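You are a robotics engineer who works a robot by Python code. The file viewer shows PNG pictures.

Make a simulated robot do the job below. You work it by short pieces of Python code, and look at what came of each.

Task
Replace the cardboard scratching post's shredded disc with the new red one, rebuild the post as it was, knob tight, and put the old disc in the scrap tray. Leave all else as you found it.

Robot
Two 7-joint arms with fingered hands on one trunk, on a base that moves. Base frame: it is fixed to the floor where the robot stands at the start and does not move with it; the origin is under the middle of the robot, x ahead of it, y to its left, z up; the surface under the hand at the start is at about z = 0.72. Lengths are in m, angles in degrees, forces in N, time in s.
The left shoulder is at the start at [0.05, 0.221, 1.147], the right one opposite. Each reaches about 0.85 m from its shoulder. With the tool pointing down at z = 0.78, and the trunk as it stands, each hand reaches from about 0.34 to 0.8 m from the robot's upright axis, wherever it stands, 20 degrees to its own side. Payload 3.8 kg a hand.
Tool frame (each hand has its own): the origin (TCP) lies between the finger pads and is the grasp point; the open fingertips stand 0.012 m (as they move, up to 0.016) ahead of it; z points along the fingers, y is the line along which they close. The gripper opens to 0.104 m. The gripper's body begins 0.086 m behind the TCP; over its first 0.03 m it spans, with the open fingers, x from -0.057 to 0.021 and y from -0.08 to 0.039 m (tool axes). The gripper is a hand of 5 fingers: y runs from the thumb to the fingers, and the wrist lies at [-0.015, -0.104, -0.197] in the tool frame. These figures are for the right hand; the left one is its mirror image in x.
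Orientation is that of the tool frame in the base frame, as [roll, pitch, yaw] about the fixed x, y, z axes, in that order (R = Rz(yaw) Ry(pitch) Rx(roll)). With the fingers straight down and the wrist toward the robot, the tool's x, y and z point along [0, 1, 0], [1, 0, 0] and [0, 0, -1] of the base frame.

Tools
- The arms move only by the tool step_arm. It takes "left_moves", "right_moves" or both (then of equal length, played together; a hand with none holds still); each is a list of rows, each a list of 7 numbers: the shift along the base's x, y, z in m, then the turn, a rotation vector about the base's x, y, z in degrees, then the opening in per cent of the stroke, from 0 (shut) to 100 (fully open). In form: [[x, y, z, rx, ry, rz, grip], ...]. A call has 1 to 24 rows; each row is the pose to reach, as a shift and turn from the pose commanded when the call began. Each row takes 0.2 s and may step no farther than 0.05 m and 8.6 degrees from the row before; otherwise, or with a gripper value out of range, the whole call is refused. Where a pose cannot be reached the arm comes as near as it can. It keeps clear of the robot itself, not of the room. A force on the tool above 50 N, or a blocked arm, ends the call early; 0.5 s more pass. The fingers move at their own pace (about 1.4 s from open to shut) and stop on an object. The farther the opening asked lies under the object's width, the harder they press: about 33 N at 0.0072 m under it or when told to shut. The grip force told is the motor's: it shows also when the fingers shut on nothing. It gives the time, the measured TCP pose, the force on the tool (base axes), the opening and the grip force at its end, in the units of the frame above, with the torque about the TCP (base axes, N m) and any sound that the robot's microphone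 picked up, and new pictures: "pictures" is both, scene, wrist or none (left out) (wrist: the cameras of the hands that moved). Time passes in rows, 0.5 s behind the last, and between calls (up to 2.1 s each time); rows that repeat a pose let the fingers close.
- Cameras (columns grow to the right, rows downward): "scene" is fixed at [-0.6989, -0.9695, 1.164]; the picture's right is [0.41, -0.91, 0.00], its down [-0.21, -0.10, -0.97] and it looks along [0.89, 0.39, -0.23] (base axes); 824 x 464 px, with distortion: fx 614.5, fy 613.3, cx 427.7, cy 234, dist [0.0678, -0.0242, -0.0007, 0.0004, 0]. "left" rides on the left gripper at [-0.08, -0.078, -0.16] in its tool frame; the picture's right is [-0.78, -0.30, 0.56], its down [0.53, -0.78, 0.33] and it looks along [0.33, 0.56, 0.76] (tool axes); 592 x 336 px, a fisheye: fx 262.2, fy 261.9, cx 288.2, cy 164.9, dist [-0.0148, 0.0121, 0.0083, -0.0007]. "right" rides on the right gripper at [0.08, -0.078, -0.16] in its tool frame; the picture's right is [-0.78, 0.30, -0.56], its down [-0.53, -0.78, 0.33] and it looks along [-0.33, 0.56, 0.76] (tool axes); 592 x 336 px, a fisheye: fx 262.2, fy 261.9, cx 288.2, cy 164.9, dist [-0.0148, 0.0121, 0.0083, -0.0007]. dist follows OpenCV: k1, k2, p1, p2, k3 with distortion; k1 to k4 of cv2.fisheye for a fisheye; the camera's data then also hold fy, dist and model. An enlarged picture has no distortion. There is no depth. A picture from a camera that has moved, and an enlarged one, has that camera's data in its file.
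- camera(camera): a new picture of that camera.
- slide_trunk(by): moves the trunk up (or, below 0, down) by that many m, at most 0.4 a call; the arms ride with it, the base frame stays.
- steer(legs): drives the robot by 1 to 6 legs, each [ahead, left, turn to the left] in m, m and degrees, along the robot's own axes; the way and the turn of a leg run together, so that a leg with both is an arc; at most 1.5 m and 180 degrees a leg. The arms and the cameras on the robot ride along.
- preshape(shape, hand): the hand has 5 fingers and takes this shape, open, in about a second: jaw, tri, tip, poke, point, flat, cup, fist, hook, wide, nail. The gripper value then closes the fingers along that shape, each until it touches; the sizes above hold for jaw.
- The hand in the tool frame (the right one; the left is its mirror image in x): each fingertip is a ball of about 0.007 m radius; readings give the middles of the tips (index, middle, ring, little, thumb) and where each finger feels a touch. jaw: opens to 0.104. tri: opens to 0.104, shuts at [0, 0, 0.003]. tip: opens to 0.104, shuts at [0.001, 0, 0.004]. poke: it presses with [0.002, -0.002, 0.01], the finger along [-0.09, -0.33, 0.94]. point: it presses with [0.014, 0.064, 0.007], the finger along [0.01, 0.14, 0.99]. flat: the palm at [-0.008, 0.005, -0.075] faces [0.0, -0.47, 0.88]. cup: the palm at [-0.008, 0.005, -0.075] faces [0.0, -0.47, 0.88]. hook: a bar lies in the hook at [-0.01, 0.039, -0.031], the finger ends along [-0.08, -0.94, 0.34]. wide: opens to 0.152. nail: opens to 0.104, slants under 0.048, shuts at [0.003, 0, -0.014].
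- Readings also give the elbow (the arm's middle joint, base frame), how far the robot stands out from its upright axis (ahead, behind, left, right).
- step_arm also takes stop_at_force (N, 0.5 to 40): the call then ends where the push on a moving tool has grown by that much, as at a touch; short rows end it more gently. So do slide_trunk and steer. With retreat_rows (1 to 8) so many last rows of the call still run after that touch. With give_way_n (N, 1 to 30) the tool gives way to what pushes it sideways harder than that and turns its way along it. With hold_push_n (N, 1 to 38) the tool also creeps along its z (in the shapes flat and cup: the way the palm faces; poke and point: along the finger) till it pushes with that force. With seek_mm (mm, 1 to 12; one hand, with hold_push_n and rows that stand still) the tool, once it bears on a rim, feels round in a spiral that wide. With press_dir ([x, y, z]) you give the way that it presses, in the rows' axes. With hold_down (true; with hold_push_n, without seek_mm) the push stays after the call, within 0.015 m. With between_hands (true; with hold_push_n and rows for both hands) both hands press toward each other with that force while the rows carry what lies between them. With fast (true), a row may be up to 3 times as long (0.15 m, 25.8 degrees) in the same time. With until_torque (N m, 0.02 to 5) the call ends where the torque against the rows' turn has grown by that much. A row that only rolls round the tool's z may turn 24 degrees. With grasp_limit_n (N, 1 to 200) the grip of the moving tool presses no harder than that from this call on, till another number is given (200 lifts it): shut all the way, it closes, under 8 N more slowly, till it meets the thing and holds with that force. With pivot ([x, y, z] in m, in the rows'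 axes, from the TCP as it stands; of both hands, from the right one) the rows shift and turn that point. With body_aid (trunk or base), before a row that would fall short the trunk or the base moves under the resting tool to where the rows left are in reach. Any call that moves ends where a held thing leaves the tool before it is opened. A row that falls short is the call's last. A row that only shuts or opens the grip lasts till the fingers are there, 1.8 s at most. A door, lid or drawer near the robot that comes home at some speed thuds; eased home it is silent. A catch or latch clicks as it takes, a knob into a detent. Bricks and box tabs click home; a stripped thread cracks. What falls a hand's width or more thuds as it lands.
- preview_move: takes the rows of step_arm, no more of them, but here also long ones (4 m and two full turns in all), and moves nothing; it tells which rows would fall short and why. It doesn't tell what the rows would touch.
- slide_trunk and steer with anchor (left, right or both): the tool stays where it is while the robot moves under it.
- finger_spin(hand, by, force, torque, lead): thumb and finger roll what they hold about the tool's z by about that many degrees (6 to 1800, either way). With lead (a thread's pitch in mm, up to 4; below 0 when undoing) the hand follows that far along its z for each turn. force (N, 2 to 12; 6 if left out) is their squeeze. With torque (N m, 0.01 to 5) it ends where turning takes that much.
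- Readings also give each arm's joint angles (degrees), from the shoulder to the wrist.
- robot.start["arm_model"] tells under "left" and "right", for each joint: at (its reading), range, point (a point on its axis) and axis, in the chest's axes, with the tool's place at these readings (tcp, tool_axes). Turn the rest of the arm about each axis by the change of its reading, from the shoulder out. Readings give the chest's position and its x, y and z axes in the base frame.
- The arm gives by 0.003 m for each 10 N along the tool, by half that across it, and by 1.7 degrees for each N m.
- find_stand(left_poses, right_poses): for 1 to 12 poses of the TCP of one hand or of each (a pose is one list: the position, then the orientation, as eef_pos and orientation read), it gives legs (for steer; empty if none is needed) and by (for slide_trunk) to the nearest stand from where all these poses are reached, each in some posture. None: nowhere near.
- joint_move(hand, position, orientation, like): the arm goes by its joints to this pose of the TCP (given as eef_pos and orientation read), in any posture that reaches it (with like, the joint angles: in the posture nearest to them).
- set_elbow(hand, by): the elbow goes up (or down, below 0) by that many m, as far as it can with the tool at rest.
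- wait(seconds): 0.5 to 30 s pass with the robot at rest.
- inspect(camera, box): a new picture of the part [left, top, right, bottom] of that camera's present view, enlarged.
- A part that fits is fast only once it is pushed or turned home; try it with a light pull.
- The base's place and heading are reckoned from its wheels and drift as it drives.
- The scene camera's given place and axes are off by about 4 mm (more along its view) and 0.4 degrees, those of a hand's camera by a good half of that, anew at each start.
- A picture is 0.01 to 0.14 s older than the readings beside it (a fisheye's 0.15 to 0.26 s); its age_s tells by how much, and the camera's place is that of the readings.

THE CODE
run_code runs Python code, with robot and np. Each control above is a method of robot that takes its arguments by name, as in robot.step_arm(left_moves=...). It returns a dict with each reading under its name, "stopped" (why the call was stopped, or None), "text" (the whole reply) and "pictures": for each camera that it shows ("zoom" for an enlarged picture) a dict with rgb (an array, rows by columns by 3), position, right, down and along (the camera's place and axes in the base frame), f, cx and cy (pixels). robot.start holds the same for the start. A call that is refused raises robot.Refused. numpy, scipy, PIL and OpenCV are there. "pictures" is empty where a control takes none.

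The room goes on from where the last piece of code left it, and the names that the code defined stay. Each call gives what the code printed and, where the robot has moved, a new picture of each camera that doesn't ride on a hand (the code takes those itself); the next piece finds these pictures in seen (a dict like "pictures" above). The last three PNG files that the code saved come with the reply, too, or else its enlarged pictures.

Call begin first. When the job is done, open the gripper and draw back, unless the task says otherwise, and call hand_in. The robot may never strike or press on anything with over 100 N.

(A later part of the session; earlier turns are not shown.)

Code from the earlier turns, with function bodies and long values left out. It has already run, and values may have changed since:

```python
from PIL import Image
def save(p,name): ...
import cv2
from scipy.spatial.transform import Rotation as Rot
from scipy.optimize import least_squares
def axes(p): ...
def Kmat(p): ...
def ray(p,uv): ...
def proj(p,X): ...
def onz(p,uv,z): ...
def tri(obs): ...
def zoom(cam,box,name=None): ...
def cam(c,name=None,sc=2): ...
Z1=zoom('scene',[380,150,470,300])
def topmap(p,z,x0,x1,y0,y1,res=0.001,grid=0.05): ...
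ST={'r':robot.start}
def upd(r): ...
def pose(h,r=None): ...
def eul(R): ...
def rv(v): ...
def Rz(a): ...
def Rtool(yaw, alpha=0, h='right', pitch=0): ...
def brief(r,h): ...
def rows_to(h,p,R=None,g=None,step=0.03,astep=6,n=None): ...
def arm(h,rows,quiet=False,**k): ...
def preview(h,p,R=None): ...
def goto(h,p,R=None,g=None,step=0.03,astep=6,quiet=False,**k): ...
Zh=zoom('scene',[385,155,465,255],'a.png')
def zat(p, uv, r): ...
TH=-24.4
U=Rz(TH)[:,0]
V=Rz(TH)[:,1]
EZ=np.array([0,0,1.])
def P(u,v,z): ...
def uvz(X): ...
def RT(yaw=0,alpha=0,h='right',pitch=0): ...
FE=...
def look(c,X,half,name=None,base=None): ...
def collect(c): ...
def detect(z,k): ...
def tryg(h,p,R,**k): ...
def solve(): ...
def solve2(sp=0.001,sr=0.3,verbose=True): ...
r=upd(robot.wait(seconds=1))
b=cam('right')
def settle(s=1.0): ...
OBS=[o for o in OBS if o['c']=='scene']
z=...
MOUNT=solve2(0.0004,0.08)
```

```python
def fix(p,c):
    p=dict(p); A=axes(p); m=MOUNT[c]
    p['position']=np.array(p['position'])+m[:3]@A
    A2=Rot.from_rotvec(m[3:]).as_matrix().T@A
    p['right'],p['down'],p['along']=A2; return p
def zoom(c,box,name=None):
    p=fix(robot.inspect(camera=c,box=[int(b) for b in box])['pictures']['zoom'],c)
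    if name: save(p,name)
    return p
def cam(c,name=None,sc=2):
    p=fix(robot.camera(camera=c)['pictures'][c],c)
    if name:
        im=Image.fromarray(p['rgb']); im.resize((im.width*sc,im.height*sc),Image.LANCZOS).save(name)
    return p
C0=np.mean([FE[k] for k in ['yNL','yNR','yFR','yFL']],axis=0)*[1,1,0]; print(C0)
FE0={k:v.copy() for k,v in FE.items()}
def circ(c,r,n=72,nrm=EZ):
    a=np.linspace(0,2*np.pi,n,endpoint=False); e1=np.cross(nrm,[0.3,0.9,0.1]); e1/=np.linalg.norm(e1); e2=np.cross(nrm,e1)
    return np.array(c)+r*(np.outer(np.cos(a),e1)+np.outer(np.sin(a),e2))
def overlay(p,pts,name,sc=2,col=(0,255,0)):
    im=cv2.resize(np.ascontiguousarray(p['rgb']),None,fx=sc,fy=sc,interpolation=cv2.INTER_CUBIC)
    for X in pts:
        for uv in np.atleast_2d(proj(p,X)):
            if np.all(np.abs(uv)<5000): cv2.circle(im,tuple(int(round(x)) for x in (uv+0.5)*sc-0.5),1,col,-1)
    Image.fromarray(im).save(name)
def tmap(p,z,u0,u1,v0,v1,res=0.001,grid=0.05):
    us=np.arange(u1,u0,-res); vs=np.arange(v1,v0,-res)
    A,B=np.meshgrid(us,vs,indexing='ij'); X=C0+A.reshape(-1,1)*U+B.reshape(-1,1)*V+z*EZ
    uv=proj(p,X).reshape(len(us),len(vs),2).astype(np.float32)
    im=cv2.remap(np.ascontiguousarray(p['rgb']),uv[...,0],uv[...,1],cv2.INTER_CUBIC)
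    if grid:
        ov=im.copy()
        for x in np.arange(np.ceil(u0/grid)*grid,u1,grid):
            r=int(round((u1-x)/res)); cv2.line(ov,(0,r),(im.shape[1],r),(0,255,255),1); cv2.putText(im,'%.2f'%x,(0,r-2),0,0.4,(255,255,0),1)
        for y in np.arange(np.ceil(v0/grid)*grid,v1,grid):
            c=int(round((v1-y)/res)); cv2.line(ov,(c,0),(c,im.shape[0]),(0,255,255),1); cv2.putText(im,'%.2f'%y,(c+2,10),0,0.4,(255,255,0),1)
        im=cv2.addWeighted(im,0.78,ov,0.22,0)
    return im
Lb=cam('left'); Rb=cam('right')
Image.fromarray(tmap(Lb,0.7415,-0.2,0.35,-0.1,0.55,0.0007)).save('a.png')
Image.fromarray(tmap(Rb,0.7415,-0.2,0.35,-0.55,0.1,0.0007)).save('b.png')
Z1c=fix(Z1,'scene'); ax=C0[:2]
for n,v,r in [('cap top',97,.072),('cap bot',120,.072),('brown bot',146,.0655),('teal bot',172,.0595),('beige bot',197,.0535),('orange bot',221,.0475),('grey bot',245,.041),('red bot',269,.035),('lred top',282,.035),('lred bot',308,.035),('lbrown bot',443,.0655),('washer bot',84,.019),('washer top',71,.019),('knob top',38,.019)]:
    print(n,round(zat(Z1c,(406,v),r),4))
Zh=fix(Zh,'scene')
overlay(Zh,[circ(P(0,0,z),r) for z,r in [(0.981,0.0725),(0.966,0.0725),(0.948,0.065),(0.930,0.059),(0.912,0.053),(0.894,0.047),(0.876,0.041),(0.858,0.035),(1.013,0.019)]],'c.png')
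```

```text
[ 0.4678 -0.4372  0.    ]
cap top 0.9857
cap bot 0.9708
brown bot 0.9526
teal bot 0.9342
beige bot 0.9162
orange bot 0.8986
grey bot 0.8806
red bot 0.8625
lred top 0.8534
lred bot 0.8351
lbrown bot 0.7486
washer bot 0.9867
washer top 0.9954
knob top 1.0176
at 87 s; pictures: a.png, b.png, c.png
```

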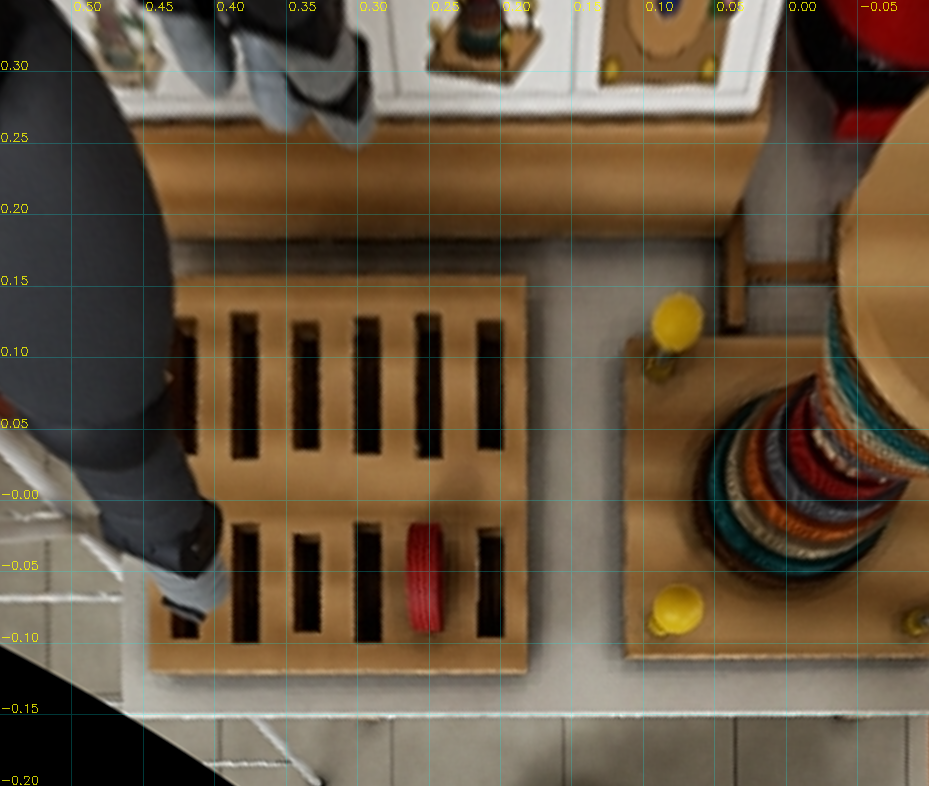

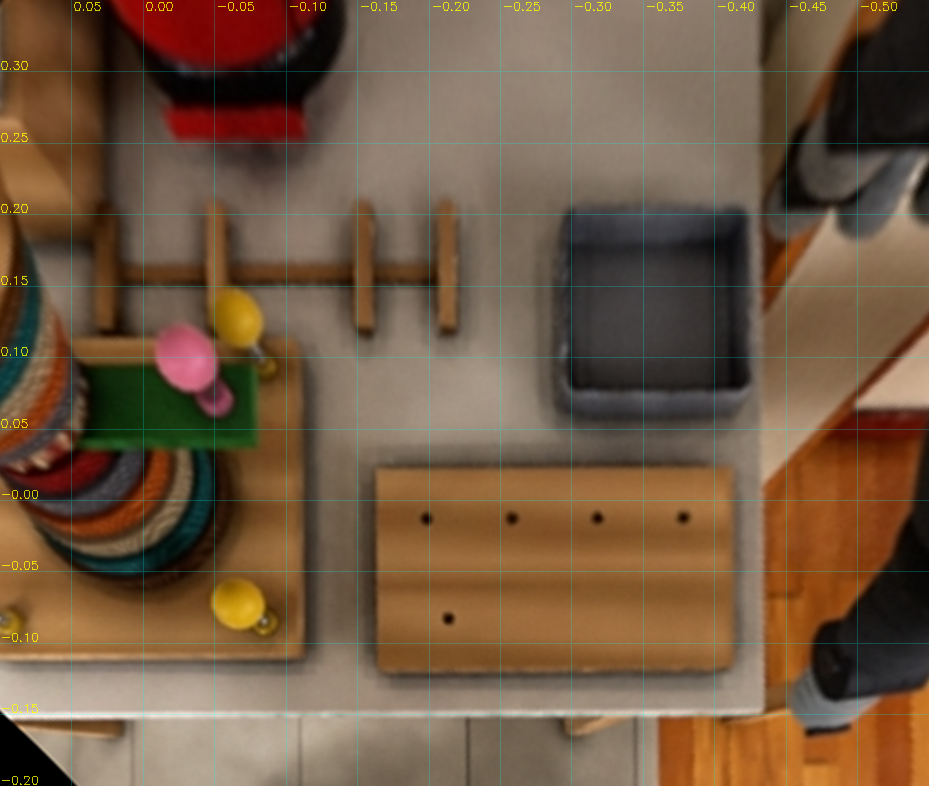

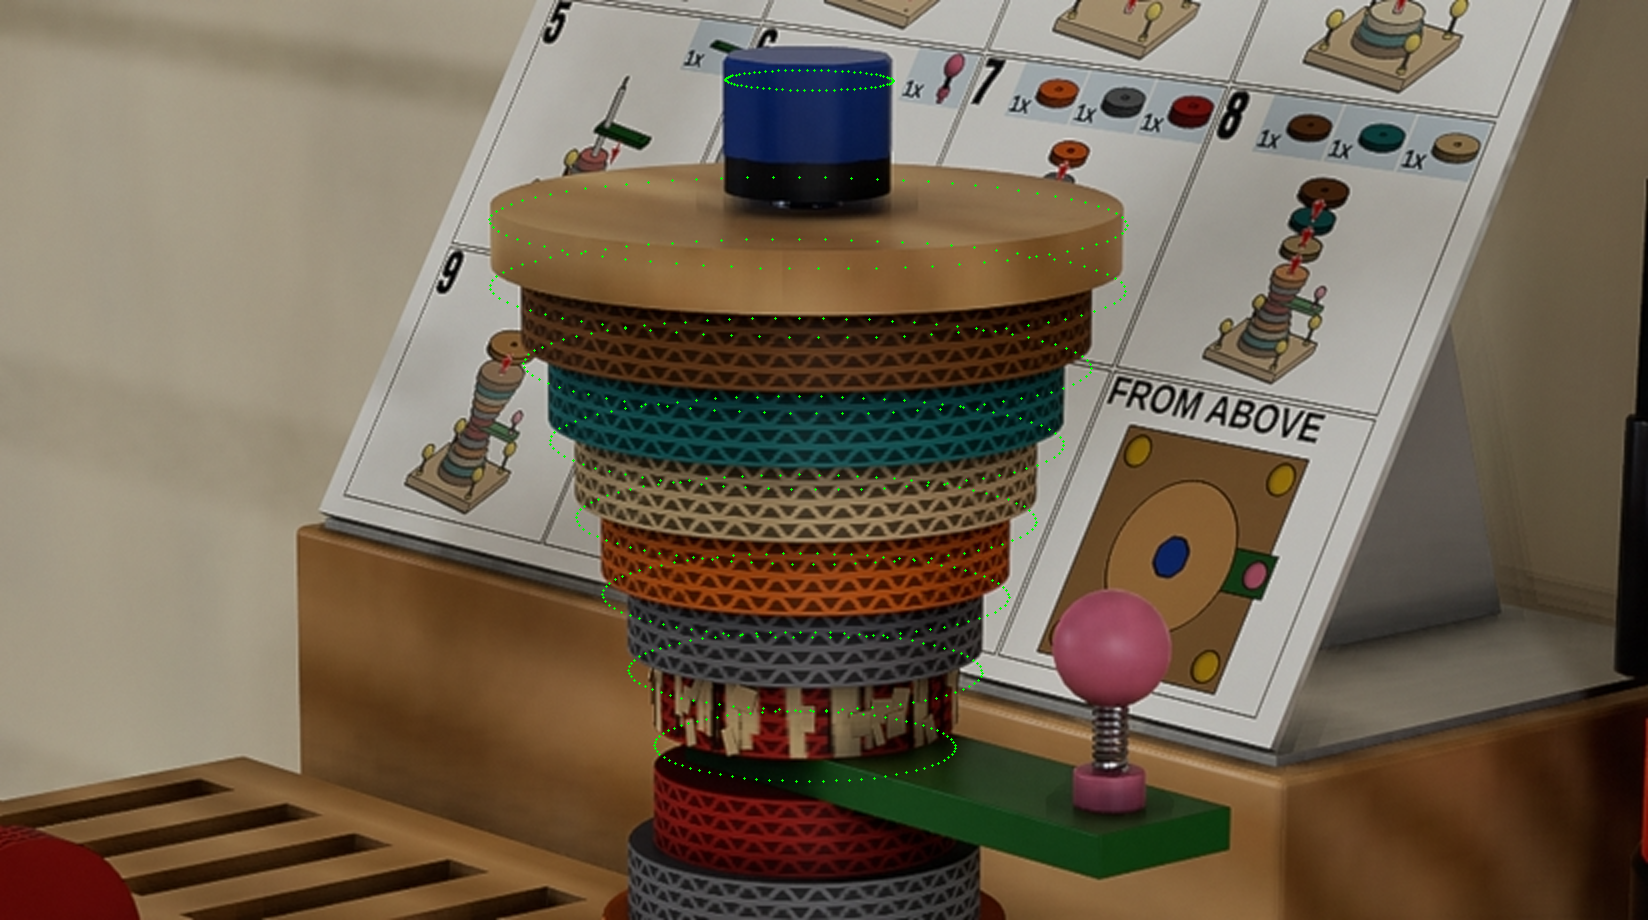

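```python
r=tryg('left',P(0.0,0.30,0.98),RT(-10,10,'left',25)); settle()
Lb=cam('left','a.png')
z=look('left',P(0.21,0.25,0.86),45,'b.png',Lb)
z=look('left',P(0.24,0.25,0.93),100,'c.png',Lb)
```

```text
left t 88.7 stop: None p [0.5929, -0.163, 0.9805] o [154.9, 10.0, 55.6] F [-0.9, -0.6, -0.4] T [-0.01, -0.01, 0.03] w 0.1038 ff 0.0
    left joints allow a turn about the tool's z of: [0.0, -150.0]
at 90 s; pictures: scene, a.png, b.png, c.png
```

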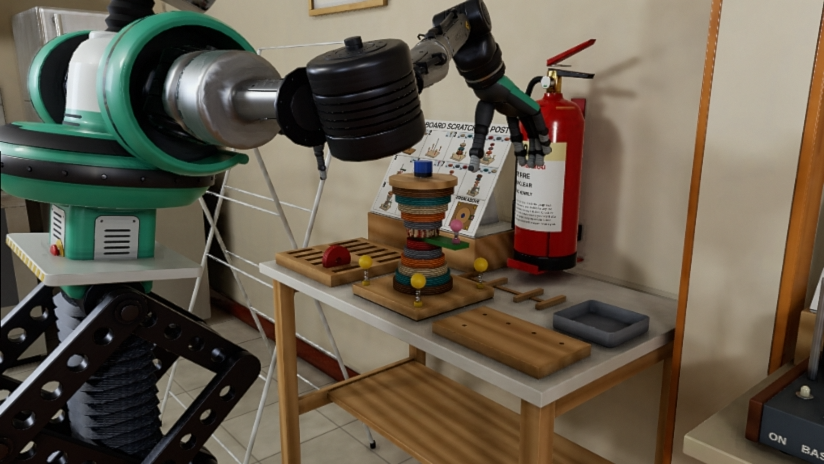

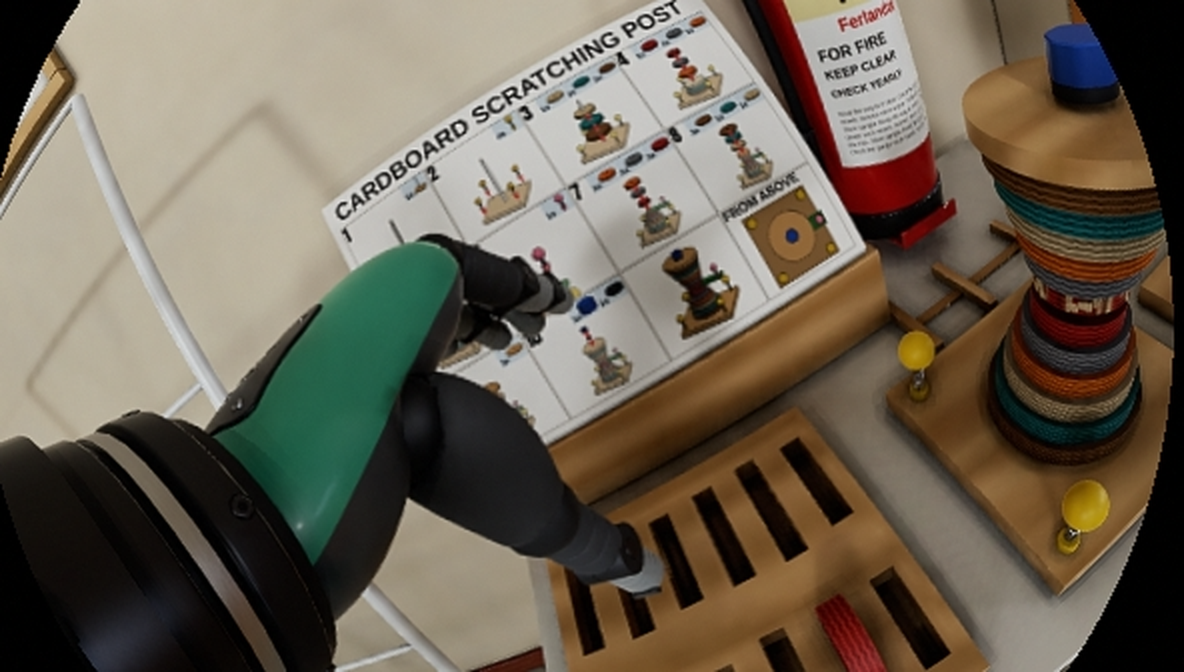

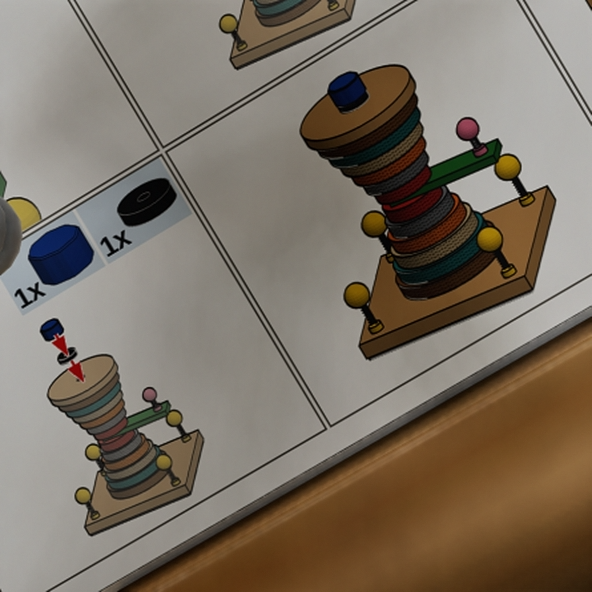

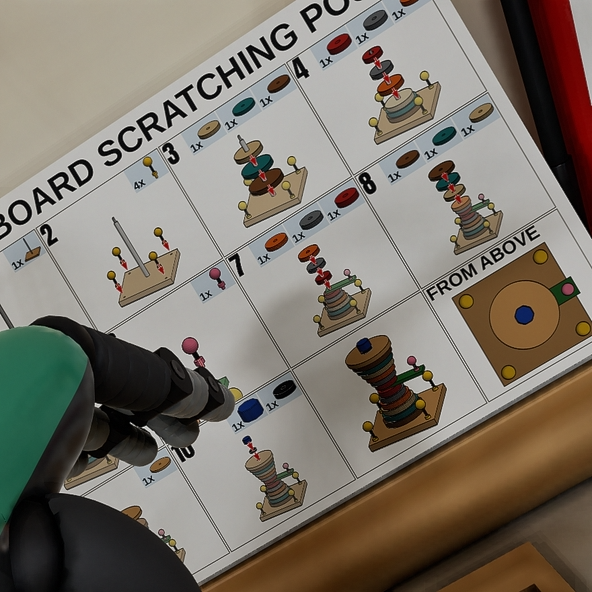

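```python
r=tryg('left',P(-0.06,0.26,1.03),RT(-25,10,'left',15),quiet=True)
r=upd(robot.preshape(shape='tri',hand='right'))
r=tryg('right',P(-0.06,-0.15,1.08),RT(10),g=65,quiet=True)
r=tryg('right',P(0,0,1.06),RT(10)); settle()
print(r['right_joint angles'],r['right_elbow'])
Rb=cam('right')
z=look('right',P(0,0,1.0),70,None,Rb)
overlay(z,[circ(P(0,0,zz),r_) for zz,r_ in [(0.986,0.0725),(1.018,0.019),(0.9875,0.019)]],'a.png')
Image.fromarray(tmap(z,1.018,-0.03,0.03,-0.03,0.03,0.0001,0.01)).save('b.png')
Image.fromarray(tmap(z,0.986,-0.08,0.08,-0.08,0.08,0.00025,0.01)).save('c.png')
```

```text
right t 95.9 stop: None p [0.4681, -0.4379, 1.0563] o [-180.0, 0.0, 75.9] F [-0.8, 0.3, -0.9] T [-0.02, -0.02, 0.0] w 0.0693 ff 0.0
    right joints allow a turn about the tool's z of: [100.0, -110.0]
[91.1, 23.1, -63.7, 90.1, 54.0, -89.4, 47.8] [0.1117, -0.5978, 1.1289]
at 97 s; pictures: scene, a.png, b.png, c.png
```

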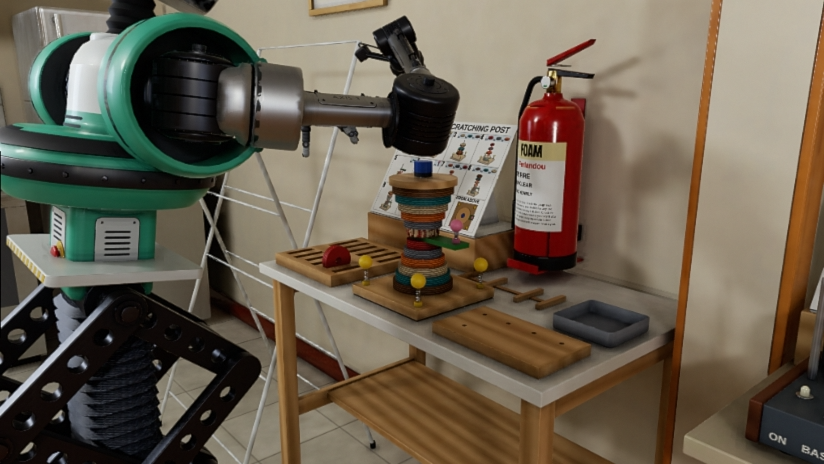

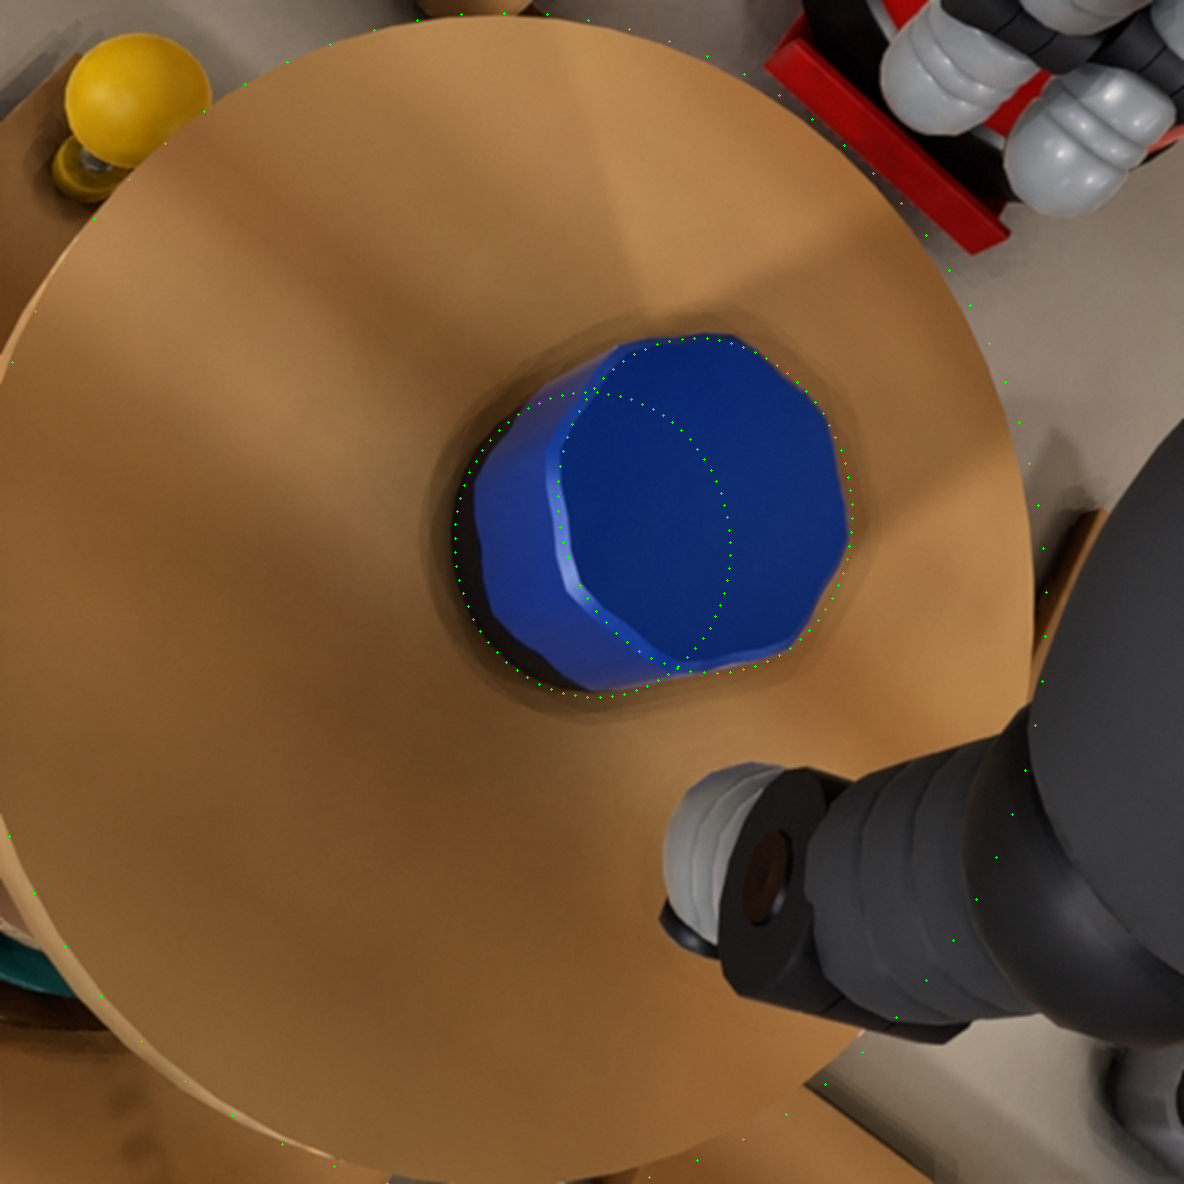

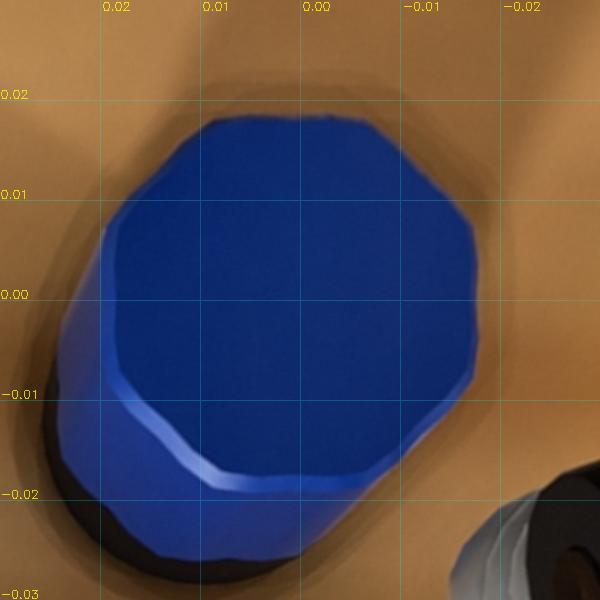

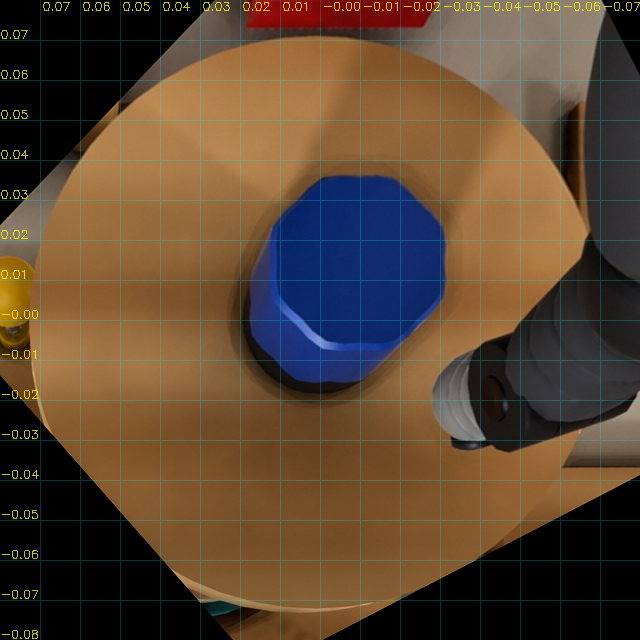

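```python
C0=P(0.0002,0.0005,0)
def err(h,p,R):
    p0,R0_=pose(h); return (np.array(p)-p0)*1000,np.degrees(Rot.from_matrix(R@R0_.T).as_rotvec())
def fine(h,p,R,tol=0.5,n=3,**k):
    for i in range(n):
        settle(0.6); e,w=err(h,p,R)
        if np.linalg.norm(e)<tol and np.linalg.norm(w)<0.35: break
        r=goto(h,p,R,quiet=True,**k)
        if r['stopped']: break
    else: settle(0.6)
    e,w=err(h,p,R); print('fine err',np.round(e,1),np.round(w,2))
def hand(h):
    r=ST['r']; p,R=pose(h); t=np.array(r[h+'_fingertips'])
    print(h,'tcp',uvz(p),'w',r[h+'_grip_width'],'ff',r[h+'_finger_force']); print(' tips uvz',np.round(uvz(p+t@R.T),4).tolist())
    print(' ',[l for l in r['text'].split('\n') if 'touch' in l])
def grip(h,g,**k):
    r=arm(h,[[0,0,0,0,0,0,g]],**k); return r
r=goto('right',P(0,0,1.03),RT(0),g=60,quiet=True); fine('right',P(0,0,1.03),RT(0))
r=goto('right',P(0,0,1.011),RT(0),step=0.005,stop_at_force=5); fine('right',P(0,0,1.011),RT(0))
r=grip('right',0,grasp_limit_n=25); settle(); brief(ST['r'],'right'); hand('right')
Lb=cam('left'); look('left',P(0,0,1.0),40,'a.png',Lb); Rb=cam('right'); look('right',P(0,0,1.0),70,'b.png',Rb);
```

```text
fine err [ 0.5 -1.2  0.4] [-0.19  0.31 -0.2 ]
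right t 102.8 stop: None p [0.4678, -0.4381, 1.0122] o [180.0, 0.5, 65.4] F [-0.6, 1.9, 0.7] T [-0.03, -0.02, 0.0] w 0.063 ff 0.0
    right joints allow a turn about the tool's z of: [90.0, -120.0]
fine err [-1.5 -1.1  0.3] [ 0.1  -0.26  0.1 ]
right t 108.6 stop: None p [0.4697, -0.4357, 1.0103] o [-179.8, 0.2, 65.5] F [0.7, 0.6, 0.3] T [-0.02, 0.01, 0.0] w 0.0309 ff 17.3
    left_mean force: [0.14, 0.0, -0.06] | right_mean force: [0.31, 0.24, 0.09] | right_touch: [[0.0063, 0.0171, 0.0037], [-0.0076, 0.0179, 0.0043], -, -, [0.0009, -0.0207, 0.0034]] | right joints allow a turn about the tool's z of: [90.0, -120.0]
right t 109.6 stop: None p [0.4698, -0.4356, 1.0104] o [-179.8, 0.2, 65.5] F [-0.6, 0.7, 0.0] T [-0.02, -0.04, -0.01] w 0.0305 ff 17.5
    left_mean force: [-0.35, 0.3, 0.22] | right_mean force: [0.08, 0.42, -0.28] | right_touch: [[0.0058, 0.0164, 0.0043], [-0.0084, 0.0188, 0.0035], -, -, [0.0001, -0.0213, 0.0029]]
right tcp [0.001  0.0018 1.0104] w 0.0305 ff 17.5
 tips uvz [[0.0221, 0.0109, 1.0066], [0.0222, -0.0074, 1.0063], [-0.0055, -0.0225, 1.074], [-0.005, -0.0351, 1.0803], [-0.0247, 0.0033, 1.0078]]
  ['right_touch: [[0.0058, 0.0164, 0.0043], [-0.0084, 0.0188, 0.0035], -, -, [0.0001, -0.0213, 0.0029]]']
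at 110 s; pictures: scene, a.png, b.png
```

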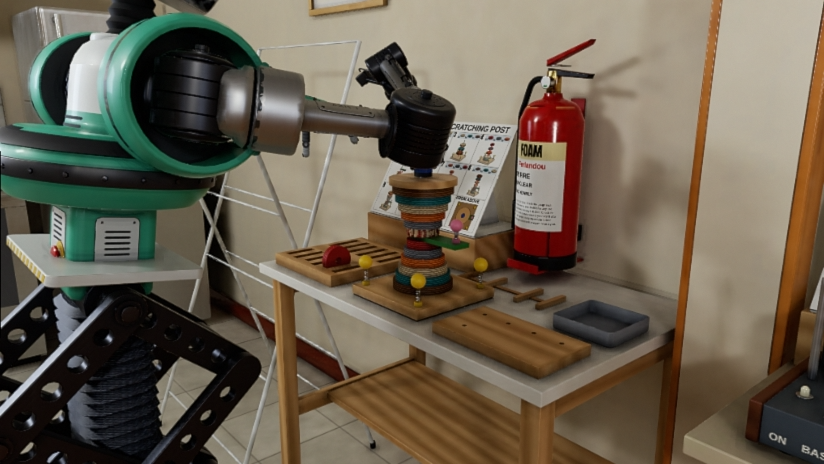

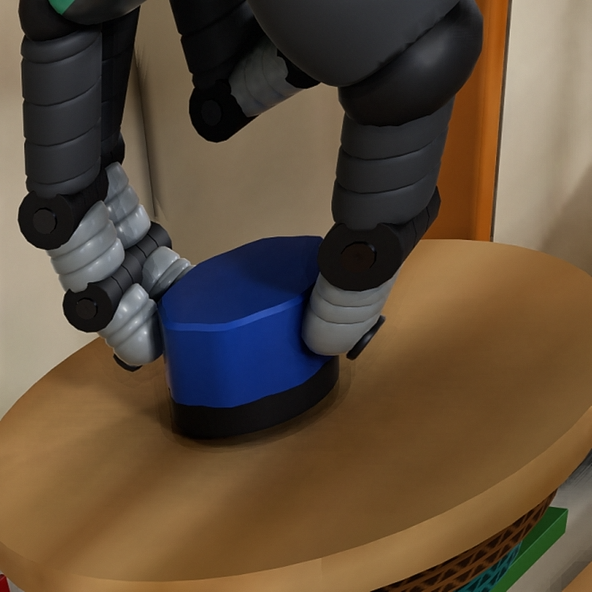

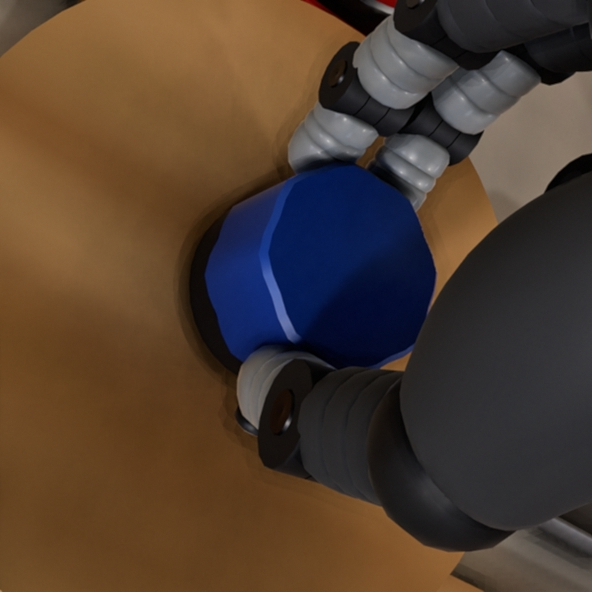

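```python
def piv(h,X): return [float(x) for x in np.array(X)-pose(h)[0]]
for i in range(6):
    r=arm('right',[[0,0,0,0,0,2,0],[0,0,0,0,0,4,0]],quiet=True,pivot=piv('right',P(0,0,1.01)),until_torque=0.8)
    print(r['right_orientation'],r['right_wrist_force'],r['right_torque'],r['right_grip_width'],r['right_finger_force'],[l for l in r['text'].split('\n') if 'sound' in l])
    if r['stopped']: break
settle(); hand('right')
Rb=cam('right'); z=look('right',P(0,0,1.0),70,'a.png',Rb)
Image.fromarray(tmap(z,1.018,-0.03,0.03,-0.03,0.03,0.0001,0.01)).save('b.png')
def check(c,keys=('yNL','yNR','yFR','pink')):
    b=cam(c)
    for k in keys:
        z=look(c,FE[k],24,None,b)
        d=None if z is None else detect(z,k)
        if d is None: continue
        dd=ray(z,d[0]); e=FE0[k]-z['position']; off=dd*(e@dd)-e
        print(' ',c,k,'off mm',np.round([off@U*1000,off@V*1000,off[2]*1000],1))
check('scene'); save(z,'c.png')
```

```text
[179.8, -0.2, 69.1] [0.4, -1.5, 0.4] [-0.02, 0.0, -0.2] 0.0277 25.1 []
[180.0, -0.1, 73.1] [-1.4, -0.4, -0.8] [0.0, 0.02, -0.29] 0.0277 24.7 []
[-179.9, 0.0, 76.8] [0.1, -0.2, 0.4] [0.02, 0.01, -0.35] 0.0278 25.0 []
[-180.0, 0.0, 80.5] [-0.5, -1.7, -0.9] [-0.03, 0.0, -0.52] 0.0278 25.0 []
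[180.0, 0.1, 84.8] [0.3, -0.4, 0.5] [0.0, -0.03, -0.48] 0.0277 25.1 []
[179.9, 0.2, 88.8] [0.7, 1.7, -0.2] [0.02, -0.01, -0.39] 0.027 24.3 []
right tcp [-0.0002  0.0003  1.0108] w 0.027 ff 24.9
 tips uvz [[0.0139, 0.0177, 1.0069], [0.0225, 0.0018, 1.0062], [0.0055, -0.0252, 1.0773], [0.0087, -0.0361, 1.0806], [-0.022, -0.0121, 1.0078]]
  ['right_touch: [[0.008, 0.0173, 0.0035], [-0.0072, 0.0181, 0.0041], -, -, [-0.0022, -0.0198, 0.003]]']
  scene yNL off mm [-0.   0.1  0. ]
  scene yNR off mm [-0.1  0.1  0. ]
  scene yFR off mm [-0.  0. -0.]
  scene pink off mm [-0.   0.   0.1]
at 116 s; pictures: scene, a.png, b.png, c.png
```

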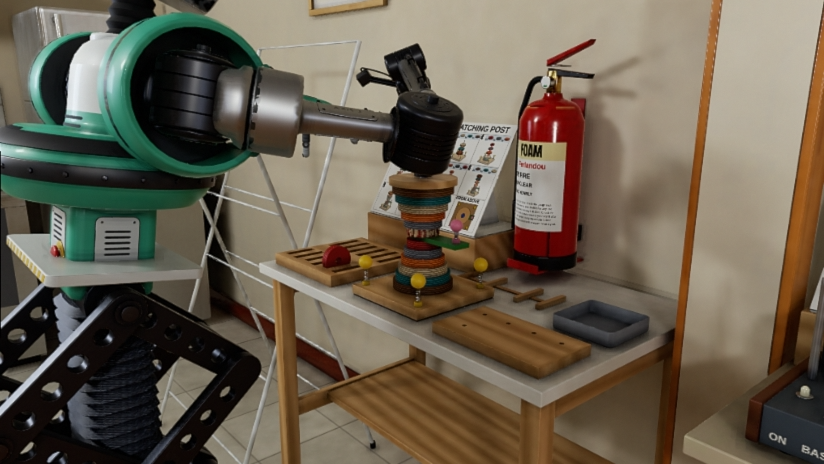

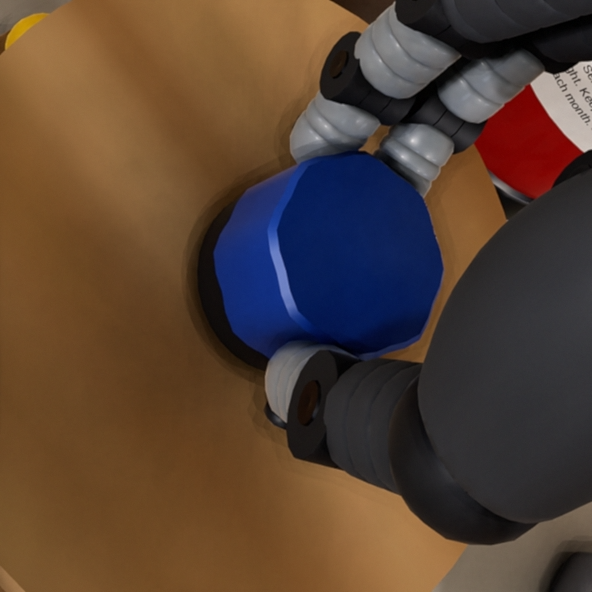

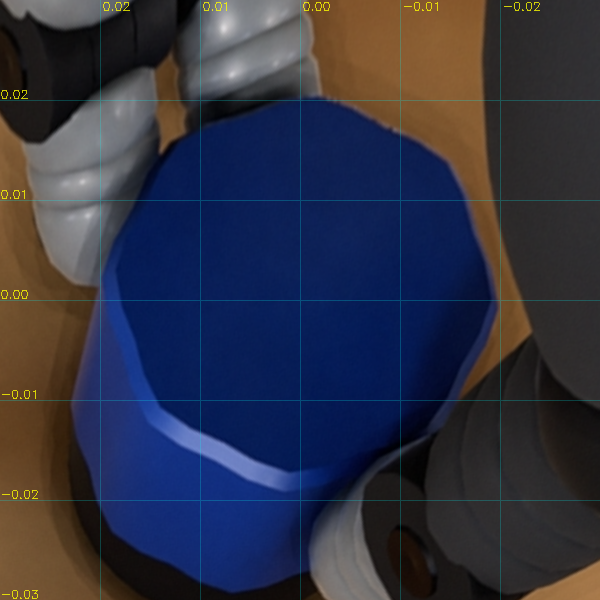

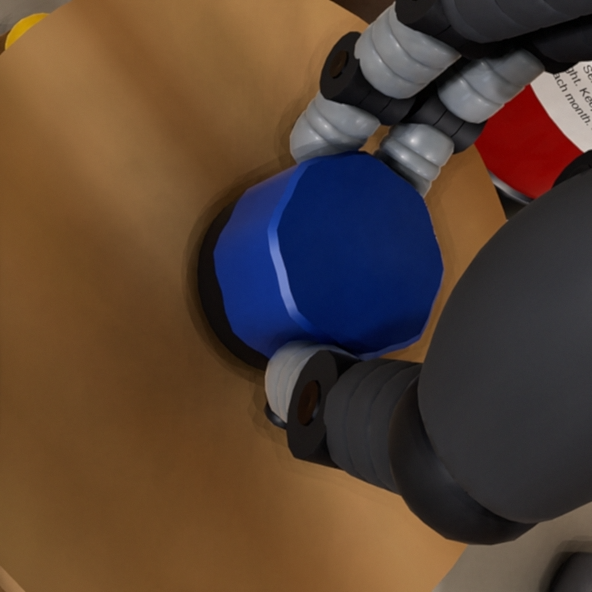

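```python
def snd(r): return [l for l in r['text'].split('\n') if 'sound' in l or 'heard' in l]
for i in range(8):
    r=arm('right',[[0,0,0,0,0,5,0],[0,0,0,0,0,10,0]],quiet=True,pivot=piv('right',P(0,0,1.01)),until_torque=0.8)
    print(r['right_orientation'],r['right_wrist_force'],r['right_torque'],r['right_grip_width'],r['right_finger_force'],snd(r))
    if r['stopped']: break
settle(); hand('right'); brief(r,'right'); print(r['right_joint angles'])
Rb=cam('right'); z=look('right',P(0,0,1.0),70,'a.png',Rb)
Image.fromarray(tmap(z,1.018,-0.03,0.03,-0.03,0.03,0.0001,0.01)).save('b.png')
check('scene'); Lb=cam('left'); look('left',P(0,0,1.0),40,'c.png',Lb);
```

```text
[-180.0, -0.2, 98.9] [1.4, 0.3, -1.4] [0.02, 0.02, -0.34] 0.0276 24.8 []
[-179.9, 0.0, 109.1] [0.5, -1.9, 0.2] [-0.03, -0.04, -0.29] 0.0275 24.8 []
[-179.9, 0.0, 119.4] [0.5, -1.3, -0.2] [0.02, 0.0, -0.2] 0.0274 25.0 []
[-179.9, 0.1, 129.5] [-0.7, -0.3, 0.4] [-0.01, 0.01, -0.15] 0.0274 24.9 []
[-180.0, 0.1, 139.5] [-0.4, -3.0, 0.5] [-0.01, 0.04, -0.08] 0.0271 25.2 []
[180.0, 0.0, 149.5] [0.9, -1.9, -0.4] [0.0, -0.03, -0.08] 0.0271 25.3 []
[180.0, 0.0, 159.6] [2.0, -1.9, 0.6] [0.0, 0.01, -0.05] 0.0271 24.7 []
[179.7, 0.0, 169.6] [3.8, -2.0, 1.0] [-0.04, 0.05, -0.04] 0.0271 25.1 []
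right tcp [-0.0014 -0.0012  1.011 ] w 0.0275 ff 24.8
 tips uvz [[-0.014, 0.016, 1.0076], [0.0032, 0.0213, 1.0061], [0.025, 0.0005, 1.0773], [0.0363, 0.0018, 1.0806], [0.005, -0.0253, 1.008]]
  ['right_touch: [[0.0071, 0.0168, 0.0035], [-0.0082, 0.0165, 0.0037], -, -, [-0.0007, -0.0212, 0.0027]]']
right t 122.5 stop: None p [0.4667, -0.4373, 1.011] o [179.7, 0.0, 169.6] F [3.8, -2.0, 1.0] T [-0.04, 0.05, -0.04] w 0.0271 ff 25.1
    right_touch: [[0.0066, 0.0166, 0.0035], [-0.0055, 0.0172, 0.0043], -, -, [0.0004, -0.0204, 0.002]] | right joints allow a turn about the tool's z of: [200.0, -20.0]
[89.2, 11.3, -55.6, 49.4, 96.5, -94.5, -66.0]
  scene yNL off mm [-0.1  0.1  0.1]
  scene yNR off mm [-0.1  0.1 -0. ]
  scene yFR off mm [-0.  0. -0.]
  scene pink off mm [-0.  0.  0.]
at 123 s; pictures: scene, a.png, b.png, c.png
```

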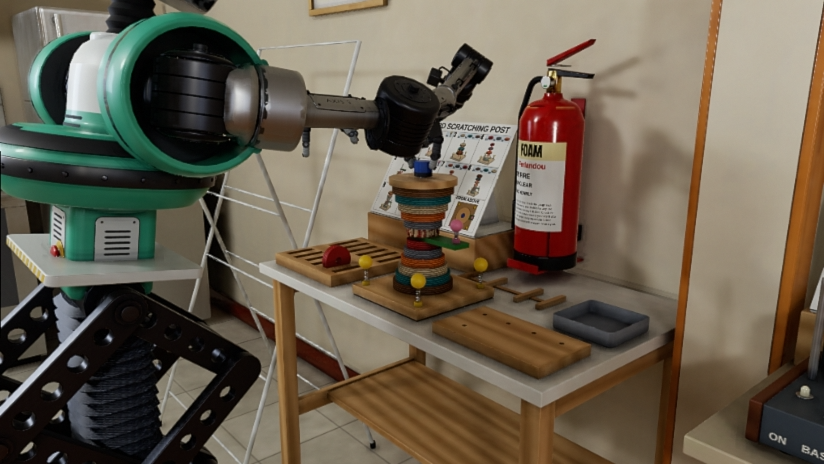

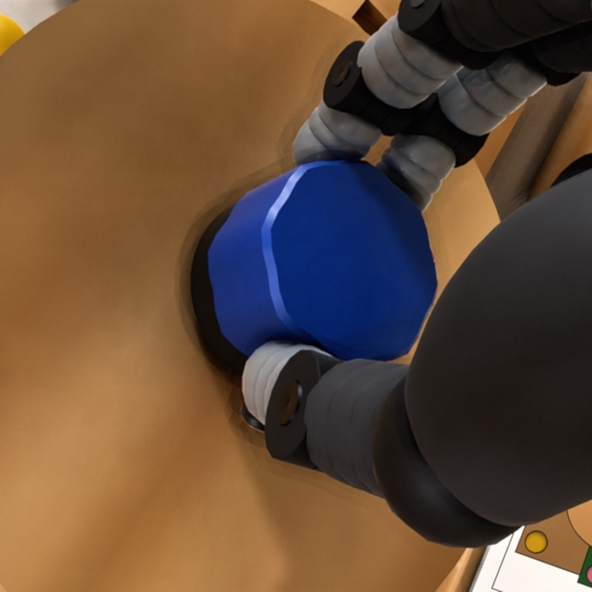

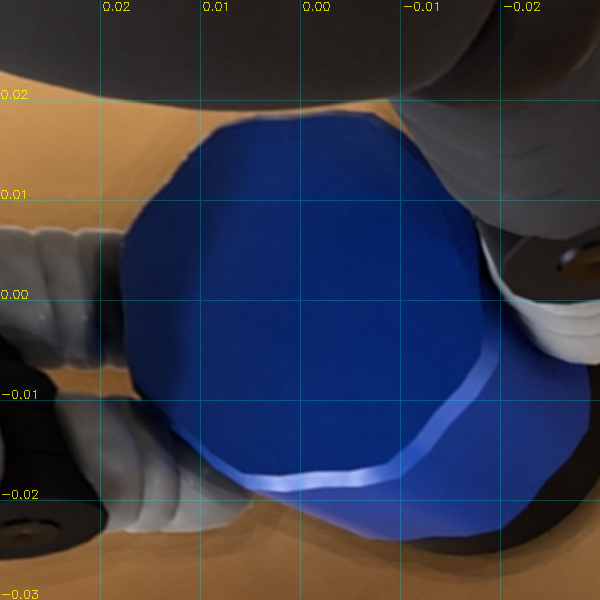

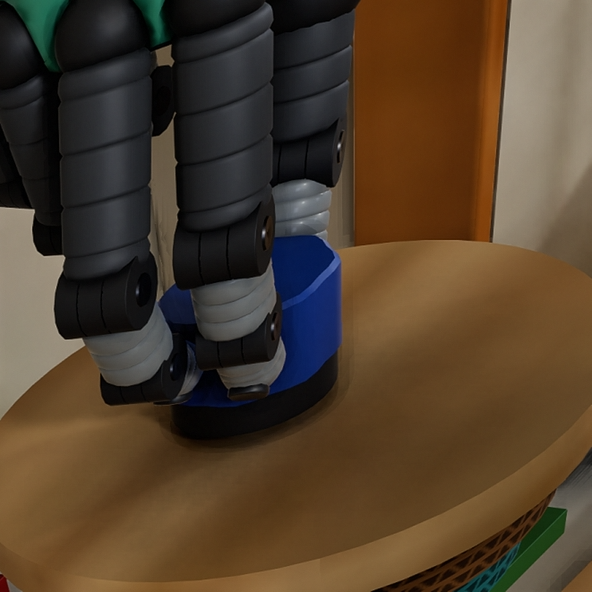

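```python
import re
def meanF(r,h):
    return np.array(r[h+'_mean force']) if (h+'_mean force') in r else np.array(r[h+'_wrist_force'])
def turn_to(h,p,yaw,g,astep=20,**k):
    # pure roll about the vertical tool axis, with a small shift
    p0,R0_=pose(h); y0=np.degrees(np.arctan2(R0_[1,1],R0_[0,1]))-TH
    dy=yaw-y0; dy=(dy+180)%360-180; n=int(max(1,np.ceil(abs(dy)/astep)))
    d=np.array(p)-p0 if p is not None else np.zeros(3)
    return arm(h,[list(d*(i+1)/n)+[0,0,dy*(i+1)/n,g] for i in range(n)],quiet=True,**k)
def knobtop():
    z=zoom('scene',[400,150,446,182]); im=z['rgb'].astype(int)
    m=(im[...,2]>im[...,0]+25)&(im[...,2]>im[...,1]+15)
    uv=proj(z,P(0,0,1.0)); c=int(uv[0]); col=m[:,c-8:c+8].mean(1)>0.5; idx=np.where(col)[0]
    if len(idx)==0: return z,None
    return z,zat(z,(uv[0],idx.max()+0.5),0.019)
ax=C0[:2]
KN={'turned':100.,'z':1.011}
def stroke(y0=-20,y1=100,lead=0.0015,f=12):
    grip('right',52,quiet=True)
    turn_to('right',P(0,0,KN['z']),y0,52); settle(0.5)
    e,w=err('right',P(0,0,KN['z']),RT(y0))
    if np.linalg.norm(e)>1.2 or np.linalg.norm(w)>0.6: goto('right',P(0,0,KN['z']),RT(y0),quiet=True)
    grip('right',0,grasp_limit_n=f,quiet=True); r=settle(0.6); F0=meanF(r,'right')
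    dz=lead*(y1-y0)/360; n=12
    r=arm('right',[[0,0,dz*(i+1)/n,0,0,(y1-y0)*(i+1)/n,0] for i in range(n)],quiet=True,until_torque=0.3)
    KN['z']+=dz; KN['turned']+=y1-y0; r=settle(0.6); F1=meanF(r,'right'); T1=r['right_torque']
    z,zb=knobtop()
    arm('right',[[0,0,0.001,0,0,0,0],[0,0,0.002,0,0,0,0]],quiet=True); r=settle(0.6); F2=meanF(r,'right'); z2,zb2=knobtop()
    print('turned',KN['turned'],'F0',F0,'F1',F1,'T',T1,'pull',F2,'knob bottom',zb,zb2,'tcp',uvz(pose('right')[0]),snd(r))
    free=F2[2]-F1[2]>-1.2 and F2[2]>-1.2
    if not free: arm('right',[[0,0,-0.002,0,0,0,0]],quiet=True)
    return free,z2
print(knobtop()[1])
fr,z=stroke(); save(z,'a.png')
```

```text
0.996805973205526
turned 220.0 F0 [ 0.75 -1.06  0.27] F1 [-7.2  -1.3   0.05] T [-0.02, 0.0, -0.06] pull [-7.75  0.07 -3.08] knob bottom 0.9969492773551354 0.9969492773551354 tcp [-0.0033  0.      1.014 ] []
at 135 s; pictures: scene, a.png
```

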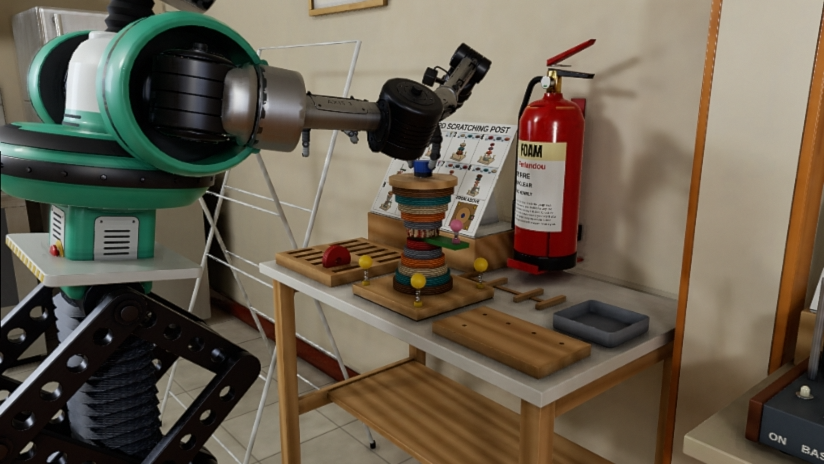

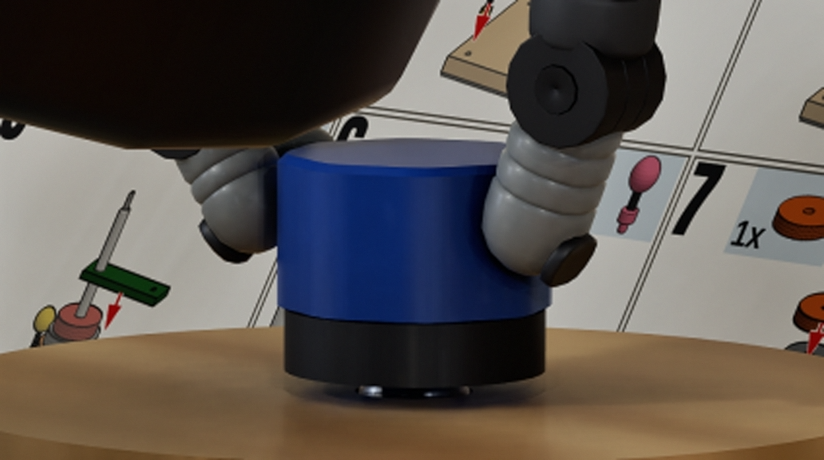

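```python
check('scene')
def stroke(y0=-15,y1=100,lead=0.00125,f=10):
    grip('right',52,quiet=True)
    turn_to('right',P(0,0,KN['z']),y0,52); settle(0.5)
    e,w=err('right',P(0,0,KN['z']),RT(y0))
    if np.linalg.norm(e)>1.2 or np.linalg.norm(w)>0.6: goto('right',P(0,0,KN['z']),RT(y0),quiet=True)
    grip('right',0,grasp_limit_n=f,quiet=True); r=settle(0.6); F0=meanF(r,'right'); log=[]
    for s in range(3):
        a=(y1-y0)/3; dz=lead*a/360; n=5
        F=meanF(ST['r'],'right'); c=np.clip(F*[1,1,0]*0.0003,-0.0015,0.0015)
        r=arm('right',[list(c*(i+1)/n+EZ*dz*(i+1)/n)+[0,0,a*(i+1)/n,0] for i in range(n)],quiet=True,until_torque=0.3,pivot=piv('right',P(0,0,KN['z'])))
        KN['z']+=dz; KN['turned']+=a; r=settle(0.5); log.append(np.round(meanF(r,'right'),1).tolist())
    F1=meanF(r,'right'); T1=r['right_torque']
    arm('right',[[0,0,0.001,0,0,0,0],[0,0,0.002,0,0,0,0]],quiet=True); r=settle(0.6); F2=meanF(r,'right'); z2,zb2=knobtop()
    print('turned',KN['turned'],'F0',F0,log,'T',T1,'pull',F2,'knob bottom',zb2,'tcp',uvz(pose('right')[0]),snd(r))
    free=F2[2]>-1.2
    if not free: arm('right',[[0,0,-0.002,0,0,0,0]],quiet=True)
    return free,z2
for k in range(2):
    fr,z=stroke(); save(z,'a%d.png'%k)
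    if fr: break
check('scene'); save(z,'a.png')
```

```text
scene yNL off mm [-0.1  0.1  0.1]
  scene yNR off mm [-0.1  0.1 -0. ]
  scene yFR off mm [-0.  0.  0.]
  scene pink off mm [-0.  0. -0.]
turned 334.99999999999994 F0 [ 1.77 -0.81 -0.07] [[-0.6, -1.3, -0.3], [-1.0, 0.0, 0.7], [-2.0, 0.8, -0.3]] T [-0.01, 0.0, 0.0] pull [-1.03 -0.88 -3.77] knob bottom 0.9975224190285931 tcp [-0.0013 -0.0004  1.0107] []
turned 449.9999999999999 F0 [-0.3  -0.36  0.23] [[-2.0, 1.2, -2.5], [-2.3, 0.5, -0.0], [-2.0, 1.2, -0.6]] T [0.06, -0.04, 0.0] pull [-2.46  1.45 -3.89] knob bottom 0.9978089449187958 tcp [-0.0024 -0.002   1.0125] []
  scene yNL off mm [-0.   0.   0.1]
  scene yNR off mm [-0.   0.1  0.1]
  scene yFR off mm [ 0. -0.  0.]
  scene pink off mm [-0.  0.  0.]
at 164 s; pictures: scene, a0.png, a1.png, a.png
```

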